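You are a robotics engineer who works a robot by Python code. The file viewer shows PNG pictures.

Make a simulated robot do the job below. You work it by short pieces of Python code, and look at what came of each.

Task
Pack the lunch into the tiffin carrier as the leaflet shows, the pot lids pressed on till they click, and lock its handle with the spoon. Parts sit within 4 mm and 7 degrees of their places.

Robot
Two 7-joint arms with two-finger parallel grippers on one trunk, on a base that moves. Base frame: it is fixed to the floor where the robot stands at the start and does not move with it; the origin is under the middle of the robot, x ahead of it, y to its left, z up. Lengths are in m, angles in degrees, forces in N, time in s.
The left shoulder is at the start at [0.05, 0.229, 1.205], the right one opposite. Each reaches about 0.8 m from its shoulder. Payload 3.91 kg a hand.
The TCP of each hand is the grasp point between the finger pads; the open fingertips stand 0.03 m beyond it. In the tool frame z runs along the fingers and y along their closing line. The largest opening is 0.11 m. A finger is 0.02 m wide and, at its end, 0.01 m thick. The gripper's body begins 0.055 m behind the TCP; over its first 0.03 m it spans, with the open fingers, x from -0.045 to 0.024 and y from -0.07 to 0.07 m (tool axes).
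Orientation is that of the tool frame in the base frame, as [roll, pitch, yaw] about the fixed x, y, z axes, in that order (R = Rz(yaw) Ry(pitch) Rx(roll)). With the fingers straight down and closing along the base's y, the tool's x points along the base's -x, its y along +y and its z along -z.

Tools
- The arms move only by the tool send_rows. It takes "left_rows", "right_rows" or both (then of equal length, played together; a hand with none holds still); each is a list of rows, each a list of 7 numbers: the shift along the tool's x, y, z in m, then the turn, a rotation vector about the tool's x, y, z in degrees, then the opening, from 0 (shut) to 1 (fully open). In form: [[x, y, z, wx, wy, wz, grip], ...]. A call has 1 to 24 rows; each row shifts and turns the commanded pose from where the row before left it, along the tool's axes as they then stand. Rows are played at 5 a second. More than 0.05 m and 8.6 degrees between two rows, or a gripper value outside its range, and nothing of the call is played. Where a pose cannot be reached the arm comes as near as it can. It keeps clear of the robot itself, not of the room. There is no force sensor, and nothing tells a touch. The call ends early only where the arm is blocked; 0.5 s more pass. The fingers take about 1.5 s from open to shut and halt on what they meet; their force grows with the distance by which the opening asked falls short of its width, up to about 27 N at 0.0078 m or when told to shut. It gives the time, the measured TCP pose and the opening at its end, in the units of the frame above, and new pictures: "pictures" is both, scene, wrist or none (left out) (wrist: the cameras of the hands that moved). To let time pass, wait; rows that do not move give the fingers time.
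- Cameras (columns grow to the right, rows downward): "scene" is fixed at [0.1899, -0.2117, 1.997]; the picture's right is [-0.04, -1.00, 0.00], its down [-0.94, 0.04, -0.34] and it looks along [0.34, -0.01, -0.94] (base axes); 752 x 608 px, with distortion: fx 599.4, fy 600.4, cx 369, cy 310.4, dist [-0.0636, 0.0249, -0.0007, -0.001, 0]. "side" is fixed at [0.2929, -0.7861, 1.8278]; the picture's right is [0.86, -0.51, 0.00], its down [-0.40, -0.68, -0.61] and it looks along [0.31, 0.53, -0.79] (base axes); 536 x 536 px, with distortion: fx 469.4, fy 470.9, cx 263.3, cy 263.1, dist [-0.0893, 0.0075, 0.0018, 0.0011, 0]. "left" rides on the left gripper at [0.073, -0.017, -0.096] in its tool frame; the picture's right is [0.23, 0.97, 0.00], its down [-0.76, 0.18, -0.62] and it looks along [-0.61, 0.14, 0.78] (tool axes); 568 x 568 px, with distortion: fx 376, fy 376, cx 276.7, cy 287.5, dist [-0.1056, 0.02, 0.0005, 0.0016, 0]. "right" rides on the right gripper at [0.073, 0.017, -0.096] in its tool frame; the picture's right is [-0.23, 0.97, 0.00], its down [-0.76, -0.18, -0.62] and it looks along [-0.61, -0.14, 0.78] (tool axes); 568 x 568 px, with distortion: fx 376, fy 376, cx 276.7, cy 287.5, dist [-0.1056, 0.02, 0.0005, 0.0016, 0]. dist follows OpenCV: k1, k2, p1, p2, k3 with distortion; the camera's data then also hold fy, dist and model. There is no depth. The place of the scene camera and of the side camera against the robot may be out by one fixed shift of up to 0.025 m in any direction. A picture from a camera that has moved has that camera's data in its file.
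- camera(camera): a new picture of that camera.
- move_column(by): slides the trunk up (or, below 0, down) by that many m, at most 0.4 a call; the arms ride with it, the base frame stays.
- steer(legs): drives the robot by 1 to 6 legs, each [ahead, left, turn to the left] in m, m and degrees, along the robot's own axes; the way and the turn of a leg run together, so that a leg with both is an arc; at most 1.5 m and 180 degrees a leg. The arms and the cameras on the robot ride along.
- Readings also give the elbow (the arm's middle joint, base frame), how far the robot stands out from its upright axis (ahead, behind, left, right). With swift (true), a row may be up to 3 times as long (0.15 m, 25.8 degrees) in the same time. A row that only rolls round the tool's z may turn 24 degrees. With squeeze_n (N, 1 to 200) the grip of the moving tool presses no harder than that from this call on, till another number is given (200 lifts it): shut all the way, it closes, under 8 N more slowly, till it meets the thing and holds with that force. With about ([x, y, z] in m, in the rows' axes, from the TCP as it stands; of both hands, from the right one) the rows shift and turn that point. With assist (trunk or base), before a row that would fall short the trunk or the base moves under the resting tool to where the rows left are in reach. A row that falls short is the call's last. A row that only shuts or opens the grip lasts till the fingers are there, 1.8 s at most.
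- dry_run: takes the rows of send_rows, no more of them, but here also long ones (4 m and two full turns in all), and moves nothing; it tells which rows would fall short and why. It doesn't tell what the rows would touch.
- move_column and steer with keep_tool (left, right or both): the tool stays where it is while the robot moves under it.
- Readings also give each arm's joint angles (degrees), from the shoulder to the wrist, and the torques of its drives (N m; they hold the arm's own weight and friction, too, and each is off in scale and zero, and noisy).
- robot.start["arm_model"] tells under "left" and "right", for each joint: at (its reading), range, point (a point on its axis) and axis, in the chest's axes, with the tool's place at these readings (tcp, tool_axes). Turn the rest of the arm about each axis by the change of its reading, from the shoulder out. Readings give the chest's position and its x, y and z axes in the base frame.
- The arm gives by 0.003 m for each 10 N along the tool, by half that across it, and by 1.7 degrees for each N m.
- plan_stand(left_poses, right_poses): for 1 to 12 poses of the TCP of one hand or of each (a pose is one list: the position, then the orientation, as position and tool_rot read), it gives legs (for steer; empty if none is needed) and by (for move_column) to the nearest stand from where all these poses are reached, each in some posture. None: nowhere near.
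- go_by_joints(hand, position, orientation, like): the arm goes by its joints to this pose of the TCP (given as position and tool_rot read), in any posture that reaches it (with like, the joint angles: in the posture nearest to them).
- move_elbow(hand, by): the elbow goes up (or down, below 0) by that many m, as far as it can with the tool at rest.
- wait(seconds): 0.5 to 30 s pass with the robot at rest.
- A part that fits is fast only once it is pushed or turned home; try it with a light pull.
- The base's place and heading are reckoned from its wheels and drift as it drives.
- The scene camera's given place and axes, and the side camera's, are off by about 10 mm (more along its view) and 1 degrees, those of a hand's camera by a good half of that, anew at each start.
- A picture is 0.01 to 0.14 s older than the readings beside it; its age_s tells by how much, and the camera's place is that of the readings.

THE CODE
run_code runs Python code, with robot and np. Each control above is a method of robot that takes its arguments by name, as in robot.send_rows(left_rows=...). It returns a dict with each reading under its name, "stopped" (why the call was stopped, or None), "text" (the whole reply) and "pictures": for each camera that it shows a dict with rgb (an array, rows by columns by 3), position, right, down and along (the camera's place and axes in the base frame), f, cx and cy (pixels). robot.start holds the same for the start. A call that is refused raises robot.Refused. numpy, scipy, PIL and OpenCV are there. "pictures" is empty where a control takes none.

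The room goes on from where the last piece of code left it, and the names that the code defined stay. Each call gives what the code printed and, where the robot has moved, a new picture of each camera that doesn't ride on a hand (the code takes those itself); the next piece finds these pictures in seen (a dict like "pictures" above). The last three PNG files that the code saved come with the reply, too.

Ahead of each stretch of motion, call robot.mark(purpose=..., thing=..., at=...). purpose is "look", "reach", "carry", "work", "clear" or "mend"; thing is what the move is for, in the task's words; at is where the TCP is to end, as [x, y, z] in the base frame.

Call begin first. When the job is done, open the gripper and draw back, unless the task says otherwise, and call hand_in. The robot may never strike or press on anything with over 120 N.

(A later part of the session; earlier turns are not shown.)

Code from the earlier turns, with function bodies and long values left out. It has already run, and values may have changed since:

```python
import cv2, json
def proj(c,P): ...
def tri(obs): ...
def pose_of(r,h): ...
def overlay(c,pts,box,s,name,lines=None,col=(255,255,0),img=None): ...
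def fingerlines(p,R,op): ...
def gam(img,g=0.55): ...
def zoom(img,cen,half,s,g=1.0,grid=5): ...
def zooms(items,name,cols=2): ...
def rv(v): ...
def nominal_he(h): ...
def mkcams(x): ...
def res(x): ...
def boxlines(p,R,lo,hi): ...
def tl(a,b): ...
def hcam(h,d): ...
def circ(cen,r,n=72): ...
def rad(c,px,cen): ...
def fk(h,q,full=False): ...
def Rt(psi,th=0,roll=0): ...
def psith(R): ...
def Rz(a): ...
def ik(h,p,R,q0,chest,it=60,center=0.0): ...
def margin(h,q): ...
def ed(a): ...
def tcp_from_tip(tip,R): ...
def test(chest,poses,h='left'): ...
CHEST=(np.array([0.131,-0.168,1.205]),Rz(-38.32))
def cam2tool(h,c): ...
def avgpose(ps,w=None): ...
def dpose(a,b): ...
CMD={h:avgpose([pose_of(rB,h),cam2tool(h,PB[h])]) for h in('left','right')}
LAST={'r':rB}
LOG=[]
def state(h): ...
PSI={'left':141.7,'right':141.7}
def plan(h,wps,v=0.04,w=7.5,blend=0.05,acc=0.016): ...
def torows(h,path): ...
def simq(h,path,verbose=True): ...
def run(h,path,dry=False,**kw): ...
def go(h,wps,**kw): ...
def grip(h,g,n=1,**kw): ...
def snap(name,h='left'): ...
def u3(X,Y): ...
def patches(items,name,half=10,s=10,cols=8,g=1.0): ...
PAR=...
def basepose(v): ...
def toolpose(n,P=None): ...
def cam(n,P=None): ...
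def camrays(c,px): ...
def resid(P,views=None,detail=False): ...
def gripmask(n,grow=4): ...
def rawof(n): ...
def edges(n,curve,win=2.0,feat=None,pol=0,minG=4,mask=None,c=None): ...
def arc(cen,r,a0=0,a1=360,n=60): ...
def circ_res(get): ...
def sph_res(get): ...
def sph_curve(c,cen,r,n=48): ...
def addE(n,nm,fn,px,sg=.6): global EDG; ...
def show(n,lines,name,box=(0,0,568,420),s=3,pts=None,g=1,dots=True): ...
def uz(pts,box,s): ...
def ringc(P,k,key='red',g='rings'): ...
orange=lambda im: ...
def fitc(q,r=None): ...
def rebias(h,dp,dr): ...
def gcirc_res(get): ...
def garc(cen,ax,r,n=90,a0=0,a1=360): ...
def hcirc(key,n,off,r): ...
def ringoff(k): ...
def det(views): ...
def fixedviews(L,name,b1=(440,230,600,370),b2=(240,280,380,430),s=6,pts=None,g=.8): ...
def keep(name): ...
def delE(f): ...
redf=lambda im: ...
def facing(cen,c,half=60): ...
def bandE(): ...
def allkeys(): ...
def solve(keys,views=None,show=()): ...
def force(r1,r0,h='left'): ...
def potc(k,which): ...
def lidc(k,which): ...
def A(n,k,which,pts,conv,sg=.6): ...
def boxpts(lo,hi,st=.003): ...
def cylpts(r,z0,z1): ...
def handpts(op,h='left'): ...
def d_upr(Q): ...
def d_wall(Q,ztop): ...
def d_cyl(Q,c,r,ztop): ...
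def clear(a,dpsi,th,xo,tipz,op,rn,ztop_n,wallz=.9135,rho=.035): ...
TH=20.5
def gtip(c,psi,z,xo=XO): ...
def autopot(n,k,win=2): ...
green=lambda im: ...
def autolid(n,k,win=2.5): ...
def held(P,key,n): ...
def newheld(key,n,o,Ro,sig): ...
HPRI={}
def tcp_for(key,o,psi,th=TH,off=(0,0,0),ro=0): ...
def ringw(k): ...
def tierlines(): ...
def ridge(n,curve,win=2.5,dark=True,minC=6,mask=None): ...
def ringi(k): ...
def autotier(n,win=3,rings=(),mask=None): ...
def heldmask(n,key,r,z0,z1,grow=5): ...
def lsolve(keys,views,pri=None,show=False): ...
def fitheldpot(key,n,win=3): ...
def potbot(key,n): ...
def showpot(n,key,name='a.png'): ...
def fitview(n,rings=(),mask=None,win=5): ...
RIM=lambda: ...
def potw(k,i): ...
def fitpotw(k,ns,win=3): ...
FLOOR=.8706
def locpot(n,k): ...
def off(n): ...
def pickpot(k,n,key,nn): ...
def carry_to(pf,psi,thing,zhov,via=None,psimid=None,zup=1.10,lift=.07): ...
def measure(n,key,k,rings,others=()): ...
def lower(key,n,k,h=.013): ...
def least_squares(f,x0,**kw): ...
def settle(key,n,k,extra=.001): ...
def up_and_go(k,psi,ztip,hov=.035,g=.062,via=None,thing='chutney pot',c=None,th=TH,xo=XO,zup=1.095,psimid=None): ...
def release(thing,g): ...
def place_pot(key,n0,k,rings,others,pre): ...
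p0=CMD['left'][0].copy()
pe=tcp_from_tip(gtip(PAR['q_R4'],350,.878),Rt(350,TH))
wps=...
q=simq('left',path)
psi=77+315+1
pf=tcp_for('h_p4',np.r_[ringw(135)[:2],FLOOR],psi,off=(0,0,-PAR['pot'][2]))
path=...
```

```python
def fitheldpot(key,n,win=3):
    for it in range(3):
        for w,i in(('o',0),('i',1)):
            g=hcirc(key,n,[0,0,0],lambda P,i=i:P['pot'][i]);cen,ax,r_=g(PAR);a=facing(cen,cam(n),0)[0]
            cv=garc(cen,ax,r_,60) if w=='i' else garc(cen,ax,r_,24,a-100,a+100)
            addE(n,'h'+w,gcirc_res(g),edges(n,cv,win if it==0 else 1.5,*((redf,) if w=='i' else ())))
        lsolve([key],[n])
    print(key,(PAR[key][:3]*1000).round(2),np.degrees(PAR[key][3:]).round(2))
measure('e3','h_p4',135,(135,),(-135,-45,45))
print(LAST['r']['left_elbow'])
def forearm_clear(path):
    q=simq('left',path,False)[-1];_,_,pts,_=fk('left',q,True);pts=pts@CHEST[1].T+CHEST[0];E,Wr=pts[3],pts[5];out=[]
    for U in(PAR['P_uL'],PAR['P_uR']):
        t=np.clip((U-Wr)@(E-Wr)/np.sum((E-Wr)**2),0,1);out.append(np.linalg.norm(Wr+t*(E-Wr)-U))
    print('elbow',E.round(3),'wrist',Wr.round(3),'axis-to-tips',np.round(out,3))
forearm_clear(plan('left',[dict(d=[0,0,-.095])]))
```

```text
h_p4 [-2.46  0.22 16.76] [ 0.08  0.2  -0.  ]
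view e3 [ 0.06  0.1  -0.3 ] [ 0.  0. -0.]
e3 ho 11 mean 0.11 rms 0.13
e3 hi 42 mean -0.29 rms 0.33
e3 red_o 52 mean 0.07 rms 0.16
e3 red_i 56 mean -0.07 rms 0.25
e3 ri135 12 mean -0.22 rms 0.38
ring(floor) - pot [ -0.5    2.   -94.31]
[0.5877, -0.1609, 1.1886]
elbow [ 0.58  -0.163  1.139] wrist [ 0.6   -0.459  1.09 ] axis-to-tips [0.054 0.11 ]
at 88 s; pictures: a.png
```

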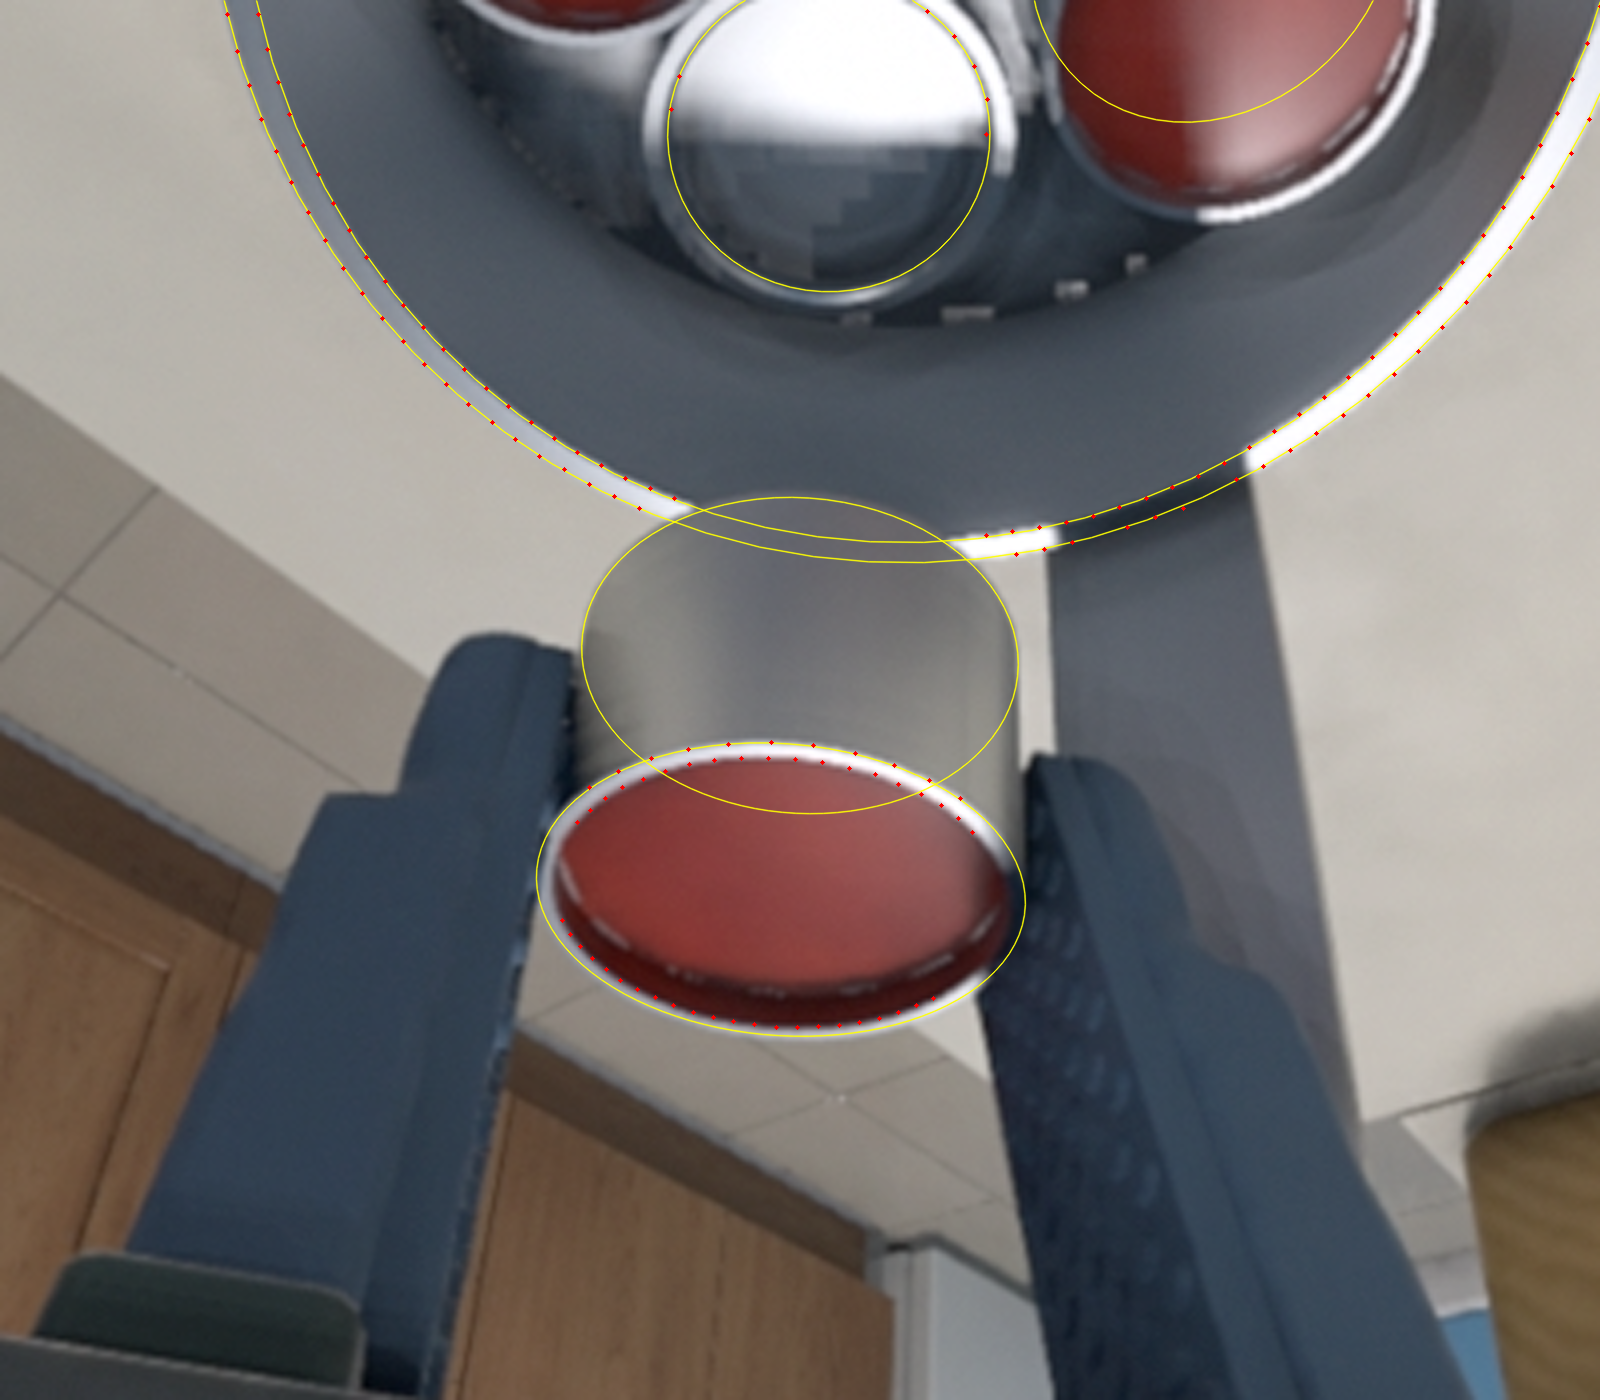

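```python
def place_pot(key,n0,k,rings,others,pre):
    lower(key,n0,k,.011);n=pre+'4';snap(n);measure(n,key,k,rings,others)
    e=np.r_[ringw(k)[:2],FLOOR]-potbot(key,n)
    if np.abs(e[:2]).max()>.0035: return
    if np.hypot(*e[:2])>.0006:
        go('left',[dict(d=e*[.75,.75,1]+[0,0,.0052],v=.005)]);n=pre+'5';snap(n);measure(n,key,k,rings,others)
        e=np.r_[ringw(k)[:2],FLOOR]-potbot(key,n)
        if np.hypot(*e[:2])>.0015: return
    go('left',[dict(d=e*[.65,.65,1]-[0,0,.001],v=.003)]);print('F',force(LOG[-1][2],LOG[-2][2]))
    n=pre+'6';snap(n);measure(n,key,k,rings,others);PAR['pw_%d'%k]=held(PAR,key,n)[0]
place_pot('h_p4','e3',135,(),(-135,-45,45),'e')
print(LAST['r']['left_elbow'])
```

```text
t=89.7 read-cmd [-0.21 -2.25  1.23 -0.05  0.08  0.1 ] open 0.0378 q [78.7, 14.3, -90.9, 65.7, -80.6, 71.3, 119.4] chestz 1.207 ["left joints allow a turn about the tool's z of: [290.0, -50.0]"]
F [ 1.4 -0.7 -0.3]
e4 cam-cmd [-0.03 -2.31  1.11 -0.03 -0.15  0.24]
h_p4 [-2.43  0.19 16.65] [ 0.06  0.15 -0.  ]
view e4 [0.21 1.28 0.57] [-0. -0.  0.]
e4 ho 11 mean 0.15 rms 0.16
e4 hi 42 mean -0.3 rms 0.36
e4 red_o 50 mean -0.09 rms 0.19
e4 red_i 53 mean 0.07 rms 0.19
ring(floor) - pot [  0.16  -1.78 -13.26]
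t=90.5 read-cmd [ 0.08 -1.02  2.89 -0.13  0.03  0.04] open 0.0378 q [78.0, 13.6, -91.1, 64.5, -80.8, 70.7, 118.7] chestz 1.207 ["left joints allow a turn about the tool's z of: [290.0, -50.0]"]
e5 cam-cmd [-0.95 -3.51  2.26 -0.15  0.03  0.15]
h_p4 [-2.32  0.22 16.48] [ 0.09  0.09 -0.  ]
view e5 [0.15 0.42 0.38] [-0. -0.  0.]
e5 ho 11 mean 0.12 rms 0.16
e5 hi 42 mean -0.23 rms 0.31
e5 red_o 51 mean -0.06 rms 0.25
e5 red_i 53 mean 0.05 rms 0.2
ring(floor) - pot [ 0.22  0.39 -6.07]
t=91.4 read-cmd [ 0.63 -0.88  2.66 -0.27  0.07  0.17] open 0.0378 q [77.4, 13.5, -91.2, 63.9, -81.0, 70.2, 118.2] chestz 1.2071 ["left joints allow a turn about the tool's z of: [290.0, -50.0]"]
F [ 0.7 -0.8  3.5]
e6 cam-cmd [ 0.78 -2.47  2.48 -0.33  0.05  0.23]
h_p4 [-2.34  0.18 16.39] [ 0.04  0.02 -0.  ]
view e6 [-0.07  0.16  1.29] [-0. -0.  0.]
e6 ho 11 mean 0.15 rms 0.17
e6 hi 42 mean -0.23 rms 0.37
e6 red_o 39 mean -0.05 rms 0.2
e6 red_i 52 mean 0.03 rms 0.15
ring(floor) - pot [-0.43  0.08 -0.01]
[0.5792, -0.1632, 1.1411]
at 91 s; pictures: scene, side, a.png
```

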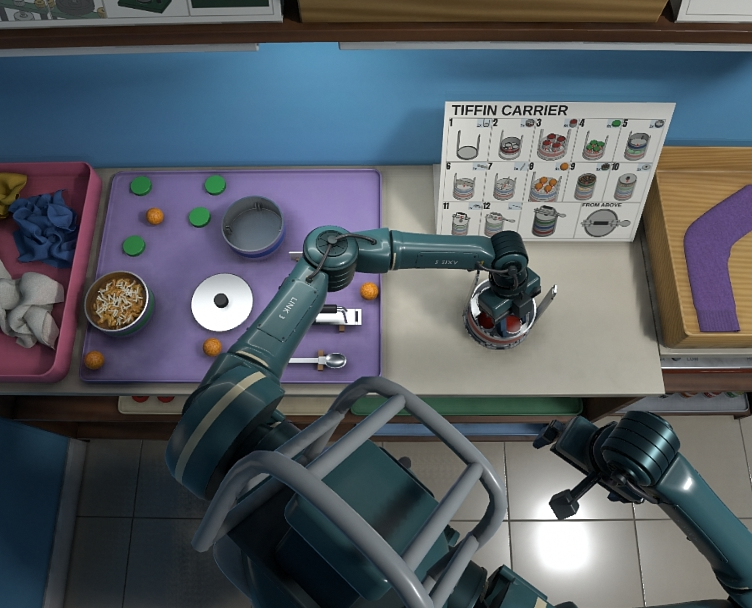

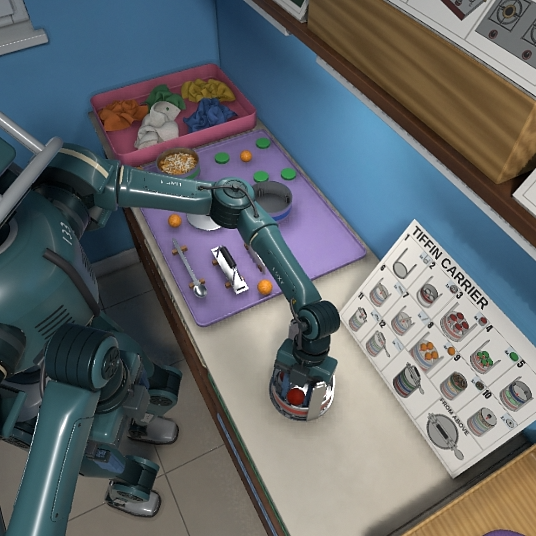

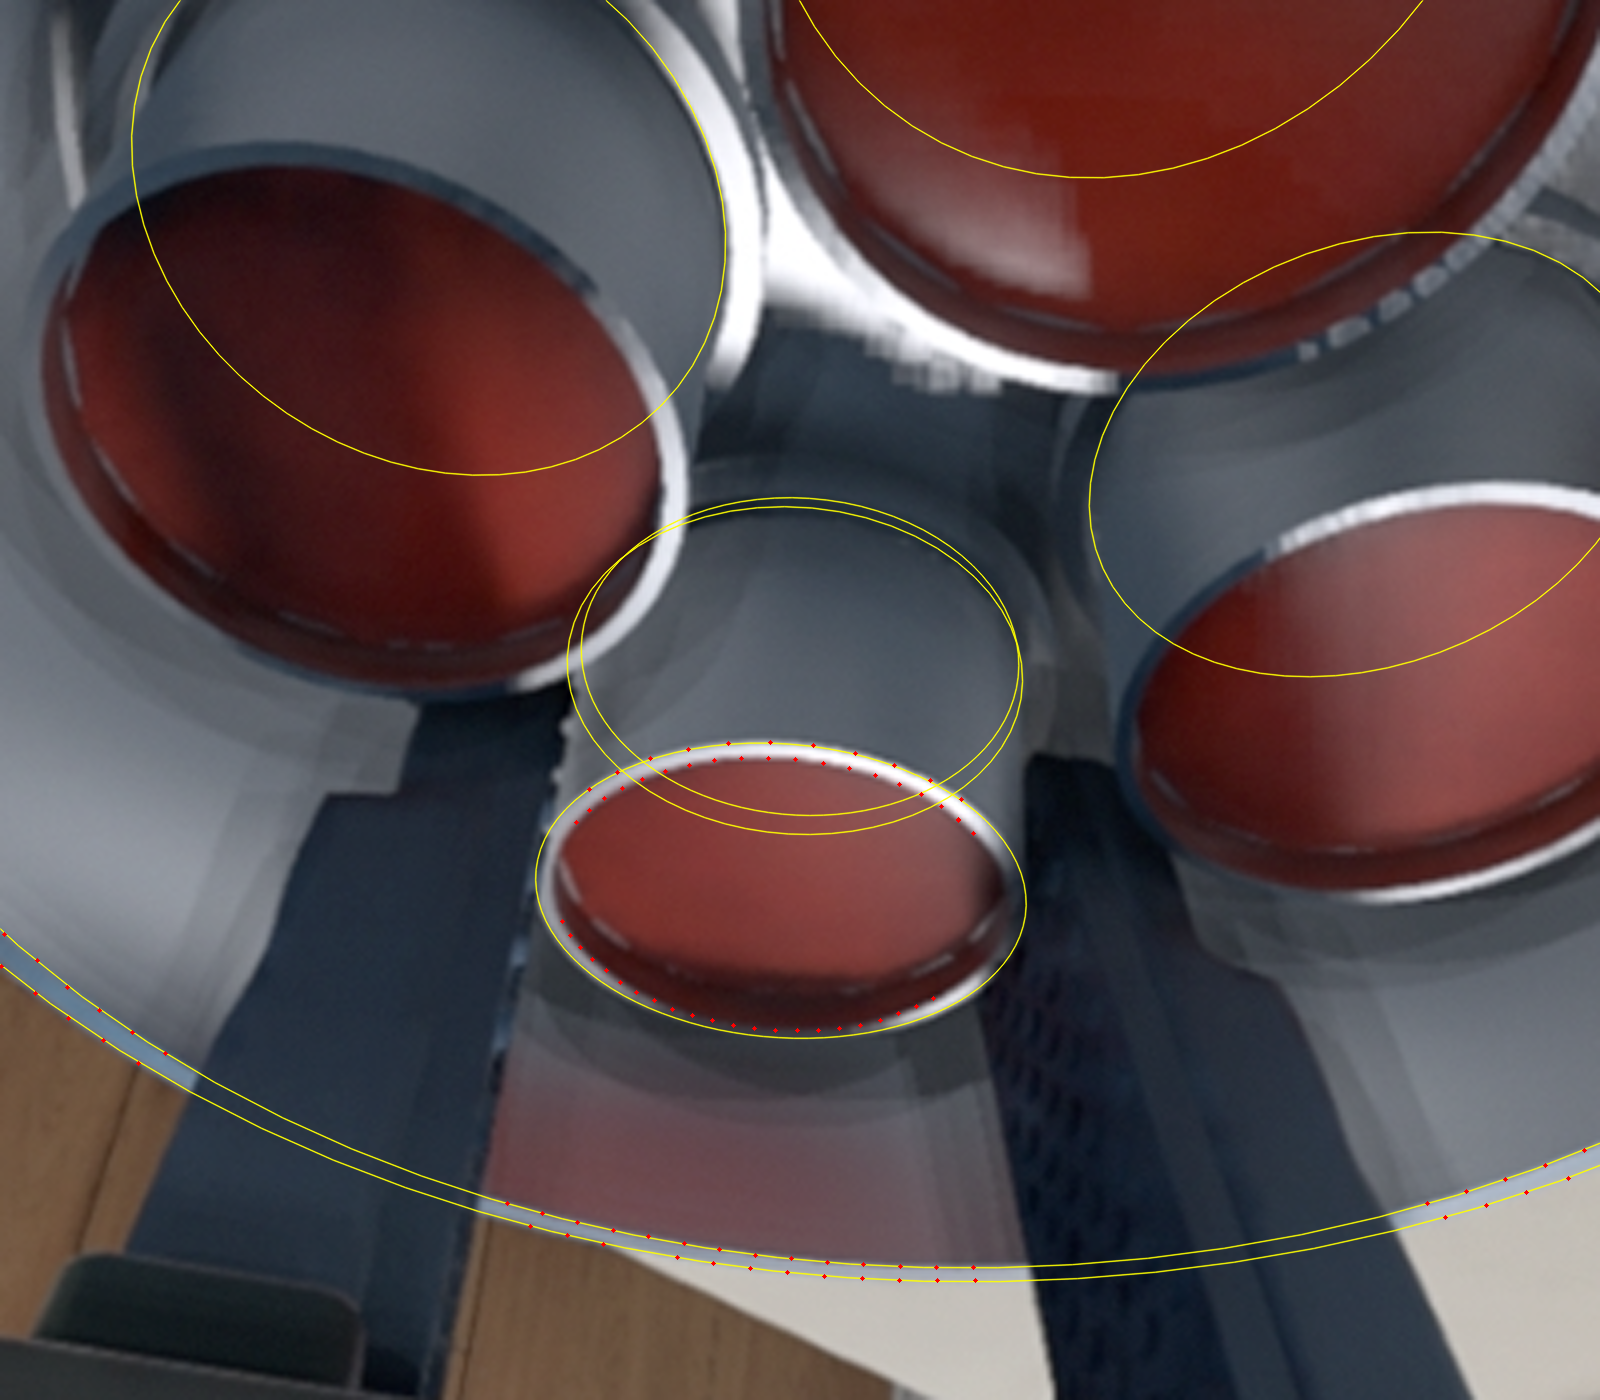

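```python
fitpotw(45,['e4','e5','e6'])
release('chutney pot',.0445)
ZL=.8698;XL=.0035
up_and_go('G4',305,ZL,hov=.03,g=.064,thing='pot lid',xo=XL,via=[.62,-.25])
snap('f1');PAR['v_f1']=np.zeros(6)
def loclid(n,k,keys=None):
    PAR.setdefault('v_'+n,np.zeros(6));q0=PAR['q_'+k].copy()
    for w in(7,3,1.5):
        autolid(n,k,w);lsolve(['q_'+k],[n])
    print(k,PAR['q_'+k].round(4),'moved',((PAR['q_'+k]-q0)*1000).round(1));det([n])
loclid('f1','G4')
show('f1',[arc(*lidc('G4',w)(PAR)) for w in'tb'],'a.png',(120,50,450,300),4,g=.8)
```

```text
pot 45 [ 0.5489 -0.4522  0.8969] off ring [-0.01 -0.75]
t=91.9 read-cmd [ 1.03 -2.18  0.26 -0.19  0.12  0.14] open 0.0447 q [77.2, 13.5, -91.3, 63.8, -81.0, 70.0, 118.1] chestz 1.2069 ["left joints allow a turn about the tool's z of: [290.0, -50.0]"]
t=93.6 read-cmd [ 1.43  0.42  1.5  -0.21 -0.02  0.07] open 0.0447 q [94.2, 15.1, -84.4, 67.8, -71.9, 85.7, 125.0] chestz 1.2107 ["left joints allow a turn about the tool's z of: [290.0, -50.0]"]
rows 20 err 0.0 minmargin [69. 42. 34. 45. 63.  4. 50.] end [  92.   93. -113.   62.  -95.   85.  -46.]
t=98.1 read-cmd [-1.09  0.56 -0.6  -0.03  0.21  0.17] open 0.0635 q [65.9, 92.6, -89.2, 61.7, -92.9, 84.3, -46.1] chestz 1.2063 ["left joints allow a turn about the tool's z of: [120.0, -210.0]"]
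f1 cam-cmd [-1.47 -0.06 -0.56 -0.3   0.06  0.23]
G4 [0.7529 0.2748] moved [1.6 1.3]
f1 G4t 24 mean -0.28 rms 0.37
f1 G4b 15 mean -0.15 rms 0.2
at 98 s; pictures: scene, side, a.png
```

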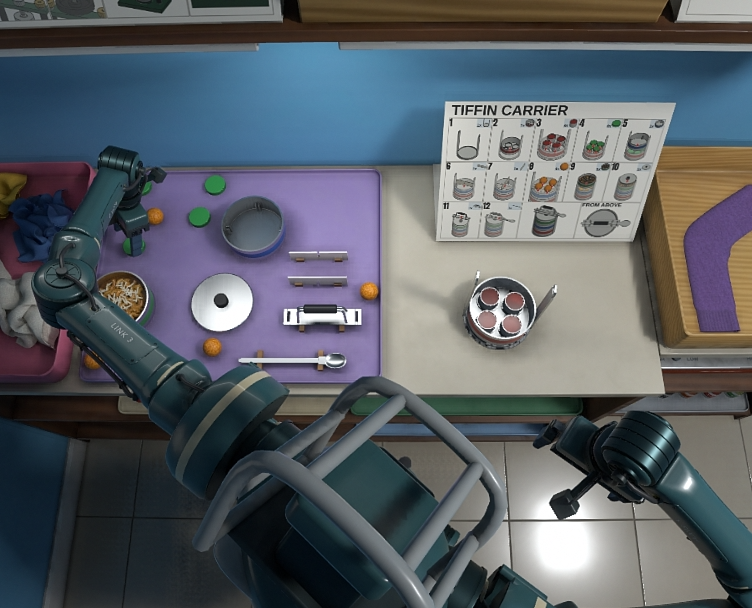

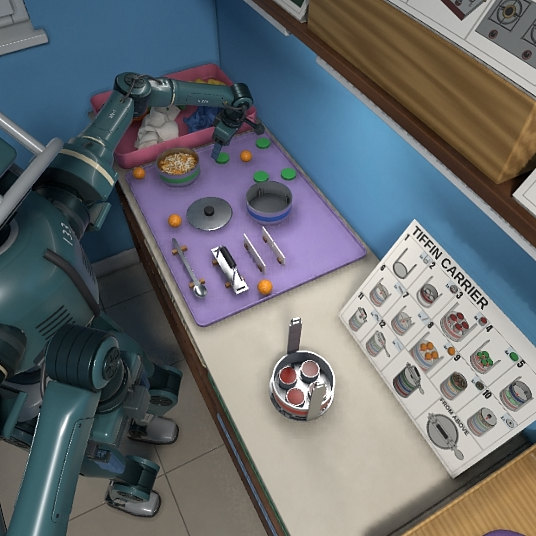

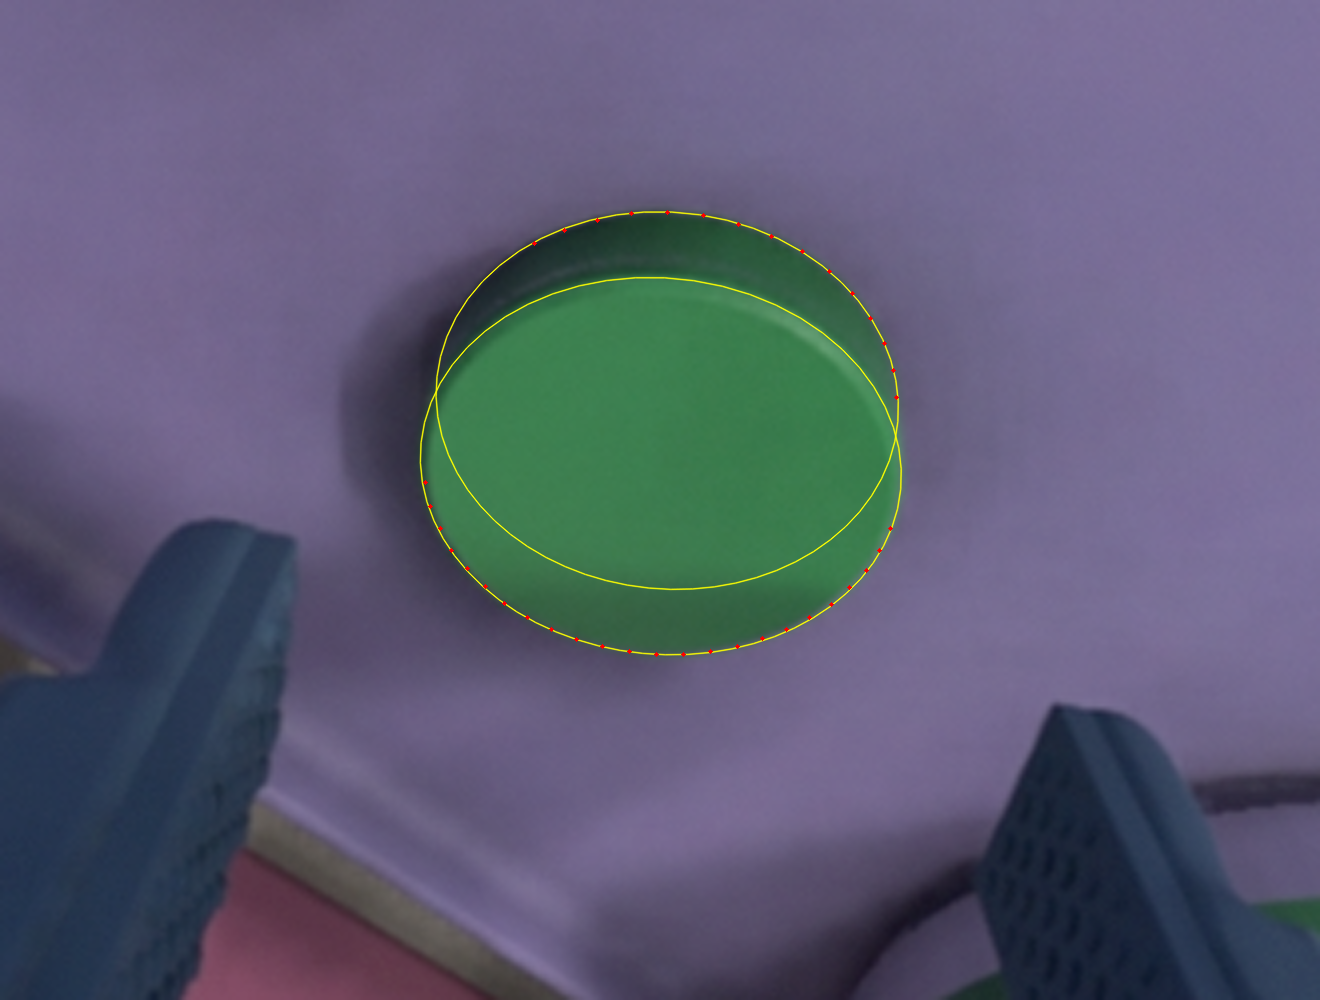

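```python
def fitheldlid(key,n,win=3,mask=None,quiet=False):
    for it in range(3):
        c=cam(n)
        g=hcirc(key,n,[0,0,0],lambda P:P['lid'][0]);cen,ax,r_=g(PAR);a=facing(cen,c,0)[0]
        addE(n,'ht',gcirc_res(g),edges(n,garc(cen,ax,r_,30,a+95,a+265),win if it==0 else 1.5,green,mask=mask))
        g=hcirc(key,n,lambda P:[0,0,-P['lid'][1]],lambda P:P['lid'][0])
        addE(n,'hb',gcirc_res(g),edges(n,garc(*g(PAR),30,a-85,a+85),win if it==0 else 1.5,green,mask=mask))
        lsolve([key],[n])
    if not quiet: print(key,(PAR[key][:3]*1000).round(2),np.degrees(PAR[key][3:]).round(2))
def picklid(k,n,key,nn):
    psi=PSI['left'];tip=gtip(PAR['q_'+k],psi,ZL,XL)+off(n)
    go('left',[dict(tip=tip,g=.057,v=.011)]);print('F',force(LOG[-1][2],LOG[-2][2]));grip('left',0)
    snap(nn);PAR['v_'+nn]=np.zeros(6)
    newheld(key,nn,lidc(k,'t')(PAR)[0],Rz(psi),[.002,.0003,.001,.004,.02,.001]);HPRI[key][0][1]=.0002;print(PAR[key][:3]*1000)
    fitheldlid(key,nn);det([nn])
def lidlines(key,n): return [garc(*hcirc(key,n,[0,0,z],PAR['lid'][0])(PAR)) for z in(0,-PAR['lid'][1])]
picklid('G4','f1','h_l1','f2');print(LAST['r']['left_elbow'])
show('f2',lidlines('h_l1','f2'),'a.png',(150,100,430,330),5,g=.7)
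```

```text
t=99.1 read-cmd [-1.32 -0.1   1.31 -0.16  0.23  0.31] open 0.057 q [62.8, 89.9, -91.8, 58.4, -89.9, 79.4, -46.6] chestz 1.2063 ["left joints allow a turn about the tool's z of: [120.0, -210.0]"]
F [-0.3 -1.6  3.2]
t=100.1 read-cmd [-1.42 -0.4   1.11 -0.19  0.1   0.17] open 0.0445 q [62.8, 89.9, -91.8, 58.4, -89.9, 79.3, -46.6] chestz 1.2063 ["left joints allow a turn about the tool's z of: [120.0, -210.0]"]
f2 cam-cmd [-2.74  0.22  0.45 -0.27  0.19  0.22]
[ 1.85626581 -0.64757657 24.70946807]
h_l1 [ 2.4   0.12 25.04] [ 0.04 -0.33 -0.  ]
f2 ht 22 mean -0.02 rms 0.22
f2 hb 23 mean 0.02 rms 0.13
[0.5166, 0.2117, 1.1977]
at 100 s; pictures: scene, side, a.png
```

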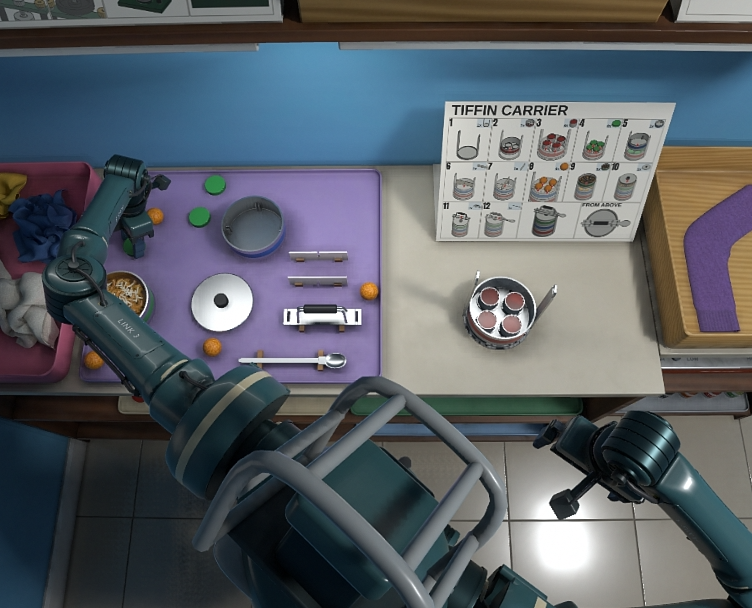

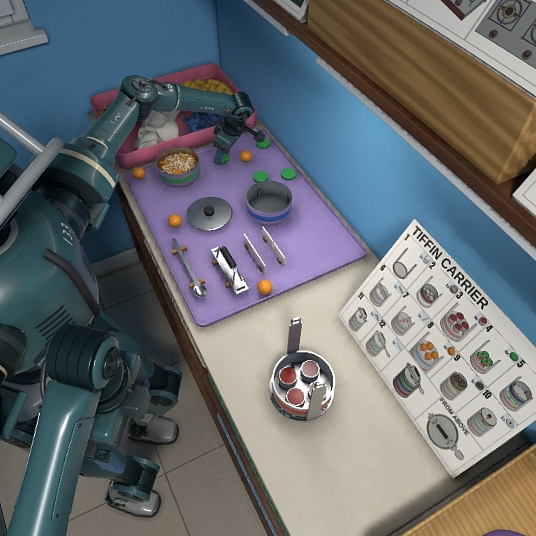

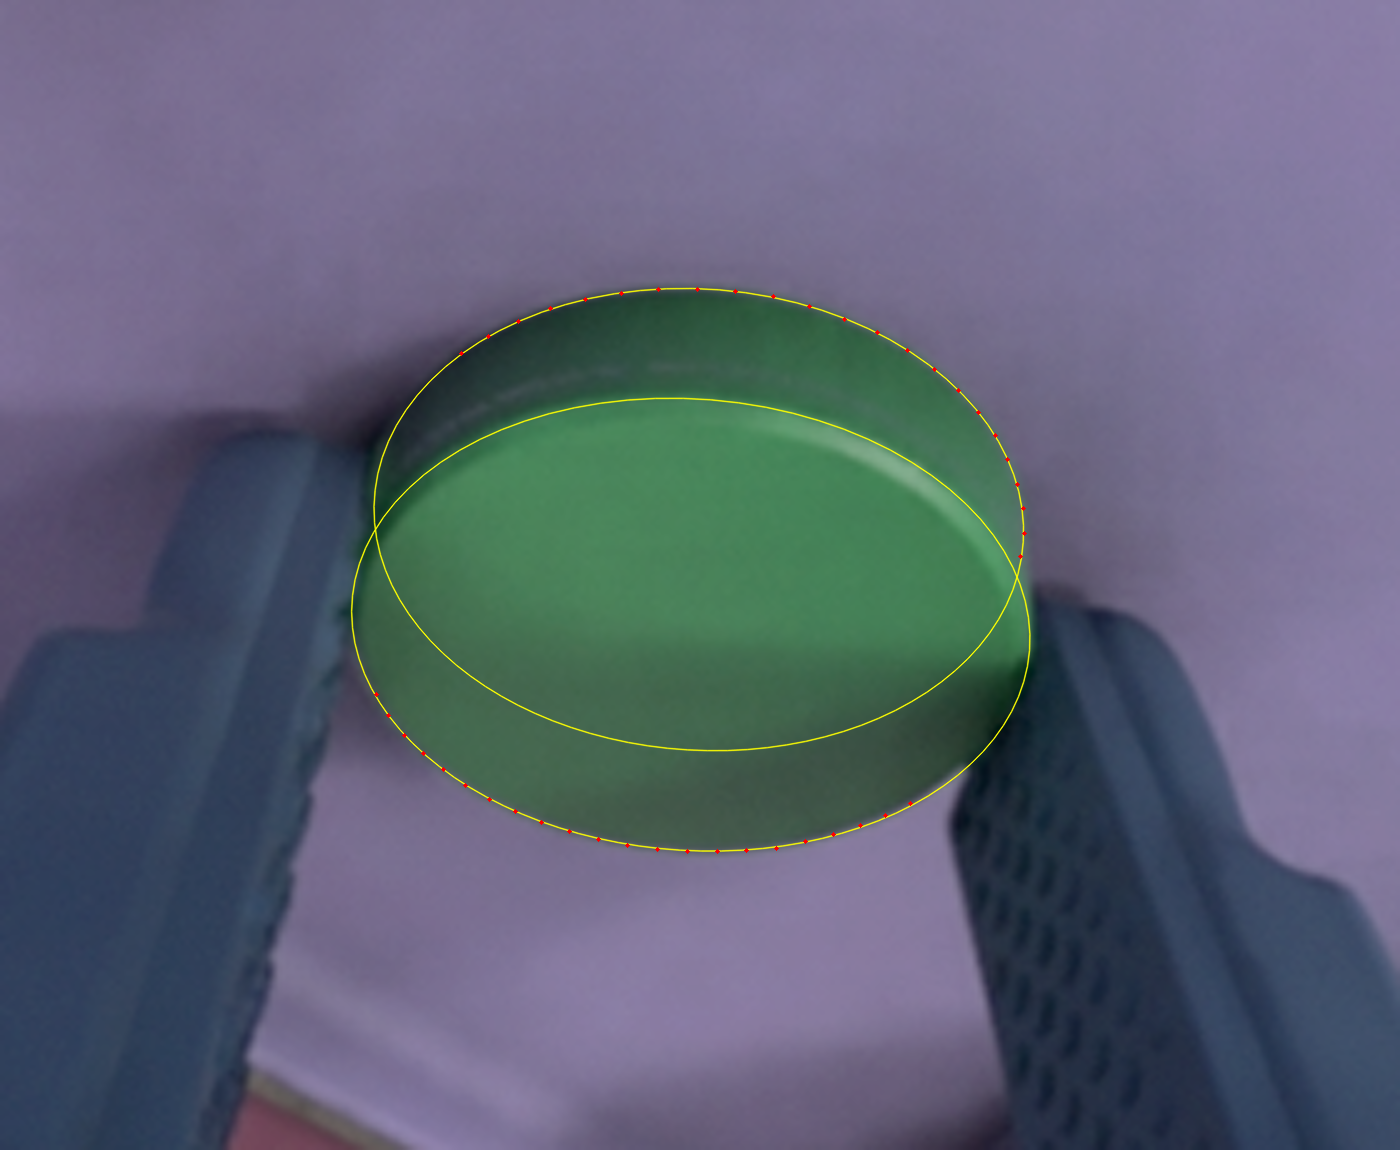

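```python
POTTOP=.8968
def lidbot(key,n):
    o,Ro=held(PAR,key,n);return o-PAR['lid'][1]*Ro[:,2]
def potmask(n,ks,r=.0235,z1=None):
    m=np.zeros((568,568),np.uint8)
    for o in ks:
        q=np.vstack([arc(np.r_[ringw(o)[:2],z],r,n=30) for z in(FLOOR,POTTOP+.006 if z1 is None else z1)]);cv2.fillConvexPoly(m,cv2.convexHull(np.round(proj(cam(n),q)).astype(np.int32)),1)
    return m>0
def fitpot_xy(k,n,mask):
    key='pw_%d'%k;PAR[key][2]=POTTOP
    for w in(4,2,1.5):
        px=edges(n,arc(*potw(k,1)(PAR),n=50),w,redf,mask=mask,minG=6)
        if len(px)<12: print('pot hidden');return
        addE(n,f'pw{k}i',circ_res(potw(k,1)),px);lsolve([key],[n],pri=lambda P:(P[key][2]-POTTOP)/.0001)
    print('pot',k,PAR[key].round(4),'off ring',((PAR[key]-ringw(k))[:2]*1000).round(2))
def mlid(n,key,k,fitpot=False,fitlid=True):
    PAR.setdefault('v_'+n,np.zeros(6))
    if fitlid: fitheldlid(key,n,3)
    m=heldmask(n,key,.0228,0,-.0097);fitview(n,(),m|potmask(n,(45,135,-45,-135)))
    if fitpot: fitpot_xy(k,n,m)
    o,Ro=held(PAR,key,n);e=np.r_[PAR['pw_%d'%k][:2],POTTOP]-lidbot(key,n)
    print('pot top - lid bottom',(e*1000).round(2),'tilt',np.degrees(Ro[:2,2]).round(2));det([n])
    show(n,tierlines()[:2]+lidlines(key,n)+[arc(*potw(k,0)(PAR))],'a.png',(90,0,490,380),4,g=.8);return e
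psi=77+315+1
pf=tcp_for('h_l1',np.r_[PAR['pw_135'][:2],POTTOP],psi,off=(0,0,-PAR['lid'][1]))
carry_to(pf+[0,.0015,0],psi,'pot lid',pf[2]+.05,via=[.58,-.27],zup=1.09)
print(LAST['r']['left_elbow']);forearm_clear(plan('left',[dict(d=[0,0,-.06])]))
snap('f3');e=mlid('f3','h_l1',135,True)
```

```text
rows 24 err 0.0 minmargin [77. 38. 58. 39. 68.  4. 47.] end [ 83.  15. -88.  69. -79.  77. 122.]
t=105.3 read-cmd [ 0.3  -1.04 -0.27 -0.11  0.17 -0.  ] open 0.0445 q [80.4, 15.1, -82.5, 68.8, -83.2, 79.6, 122.9] chestz 1.2048 ["left joints allow a turn about the tool's z of: [290.0, -50.0]"]
[0.5832, -0.1575, 1.1577]
elbow [ 0.578 -0.16   1.128] wrist [ 0.599 -0.458  1.099] axis-to-tips [0.06  0.114]
f3 cam-cmd [-0.8  -1.23  0.91 -0.19  0.07 -0.03]
h_l1 [ 2.69 -0.04 24.98] [-0.01 -0.74  0.  ]
view f3 [-0.99  1.16  0.44] [0.02 0.01 0.  ]
pot 135 [ 0.5384 -0.4997  0.8968] off ring [ 0.69 -0.1 ]
pot top - lid bottom [  1.4   -2.11 -50.63] tilt [0.85 0.4 ]
f3 ht 22 mean 0.0 rms 0.11
f3 hb 26 mean 0.01 rms 0.19
f3 red_o 51 mean 0.01 rms 0.19
f3 red_i 50 mean -0.03 rms 0.2
f3 pw135i 20 mean -0.1 rms 0.29
at 105 s; pictures: scene, side, a.png
```

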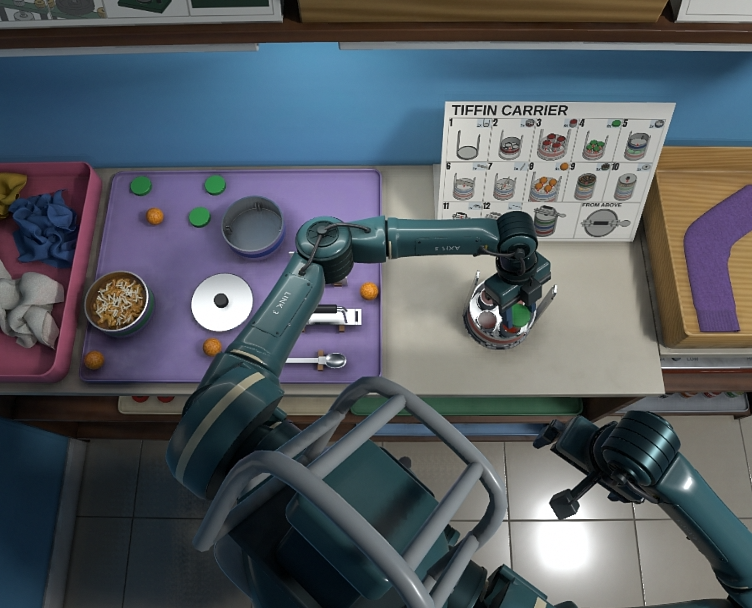

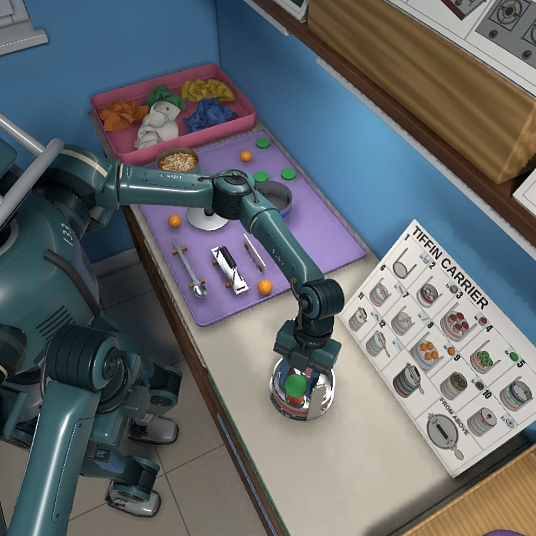

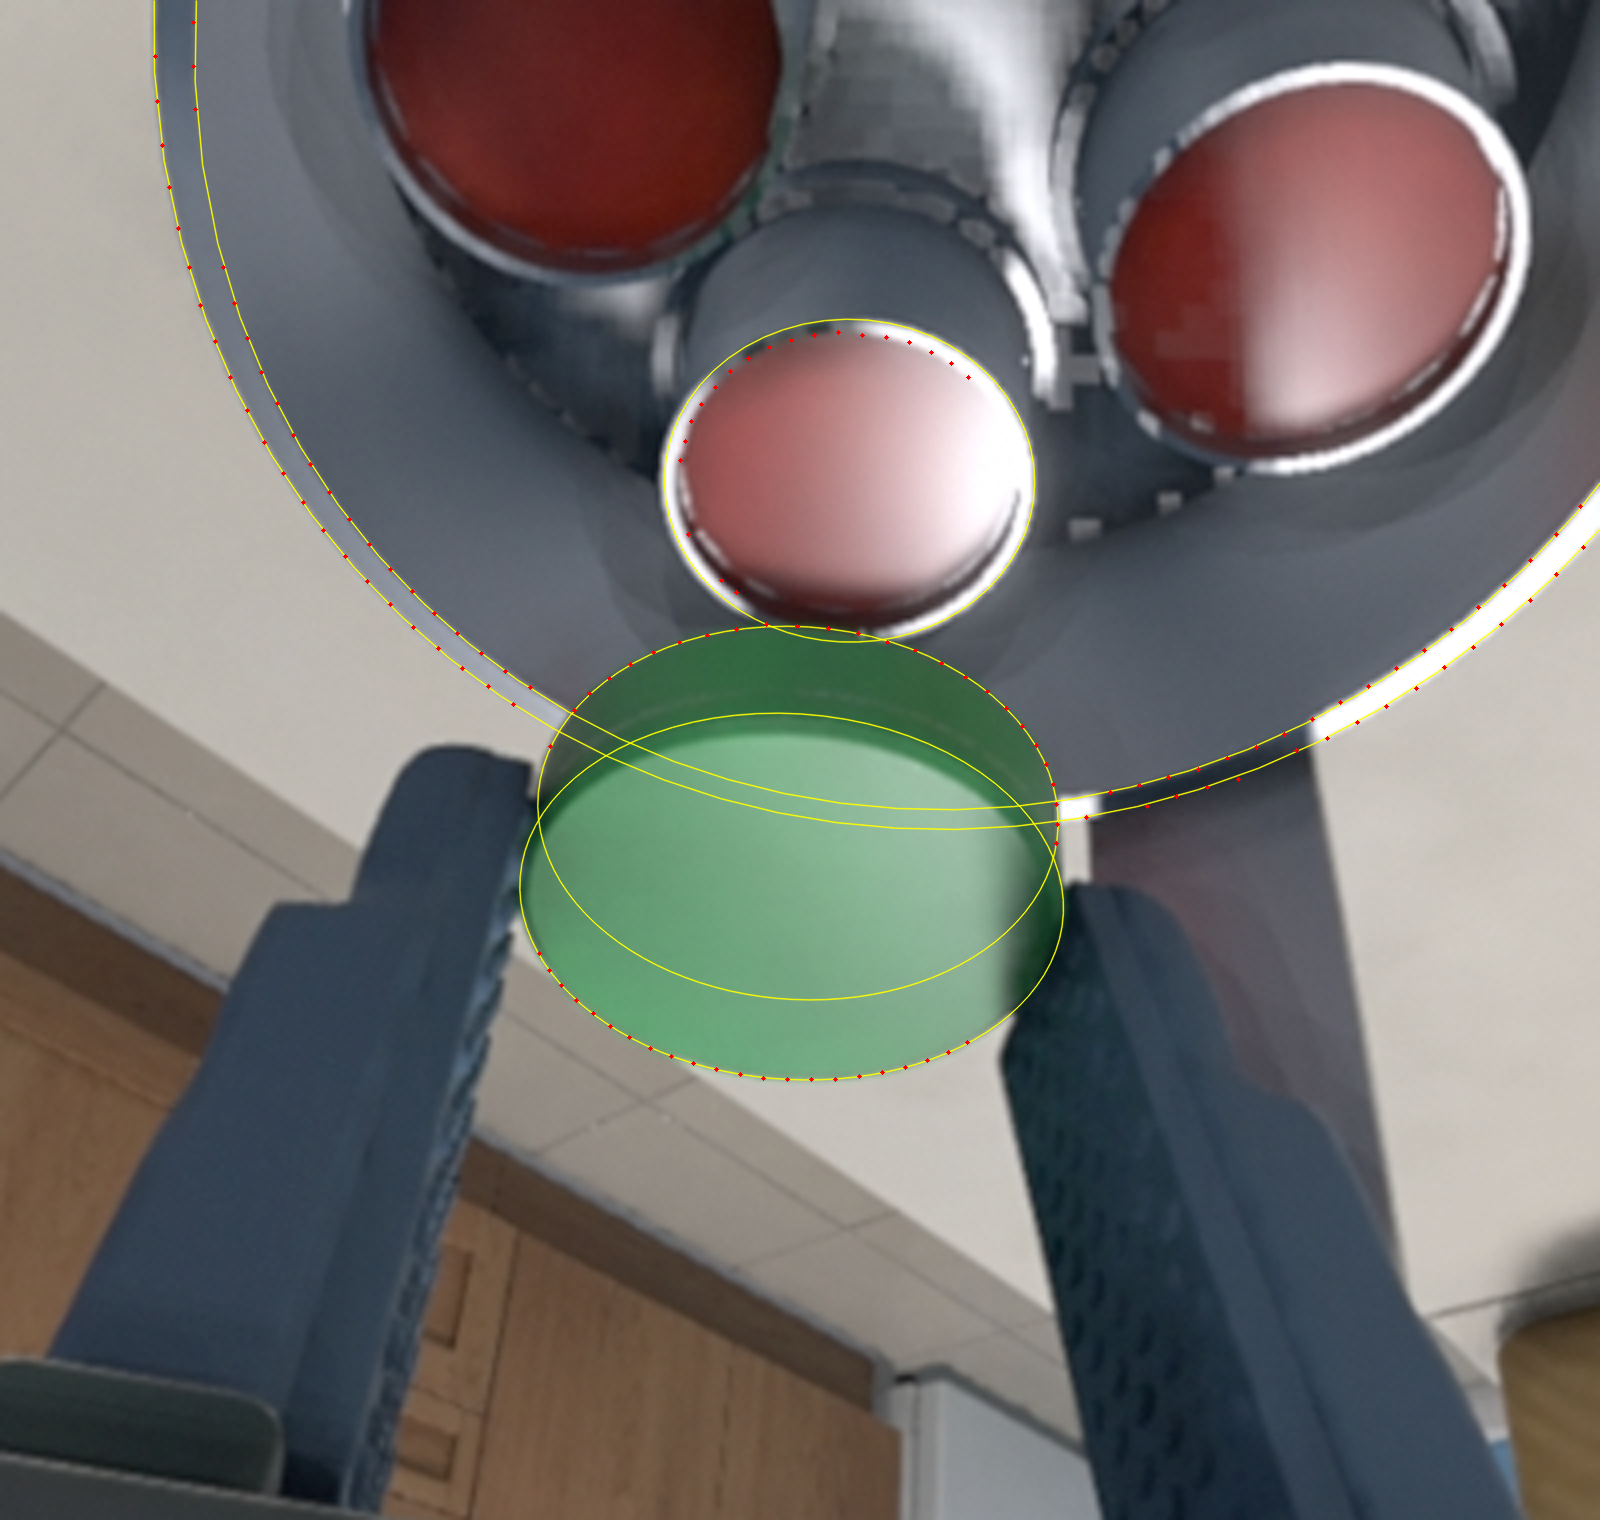

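```python
d=e+[0,0,.005]
go('left',[dict(d=d*[.9,.9,.3],v=.012,b=.005),dict(d=d*[0,0,.7],v=.012)]);RF0=LAST['r']
snap('f4');e=mlid('f4','h_l1',135)
```

```text
t=106.6 read-cmd [-0.96 -1.35  2.46 -0.19  0.12 -0.06] open 0.0445 q [76.6, 13.7, -84.2, 65.4, -85.1, 76.0, 119.9] chestz 1.2048 ["left joints allow a turn about the tool's z of: [290.0, -50.0]"]
f4 cam-cmd [-0.71 -2.96  2.3  -0.13  0.02 -0.11]
h_l1 [ 2.83  0.   24.62] [-0.04 -1.2   0.  ]
view f4 [-0.49  0.49  0.35] [0.   0.01 0.  ]
pot top - lid bottom [-0.17  1.1  -6.57] tilt [1.19 0.69]
f4 ht 22 mean 0.02 rms 0.1
f4 hb 10 mean 0.02 rms 0.21
f4 red_o 51 mean -0.02 rms 0.14
f4 red_i 48 mean 0.01 rms 0.19
at 107 s; pictures: scene, side, a.png
```

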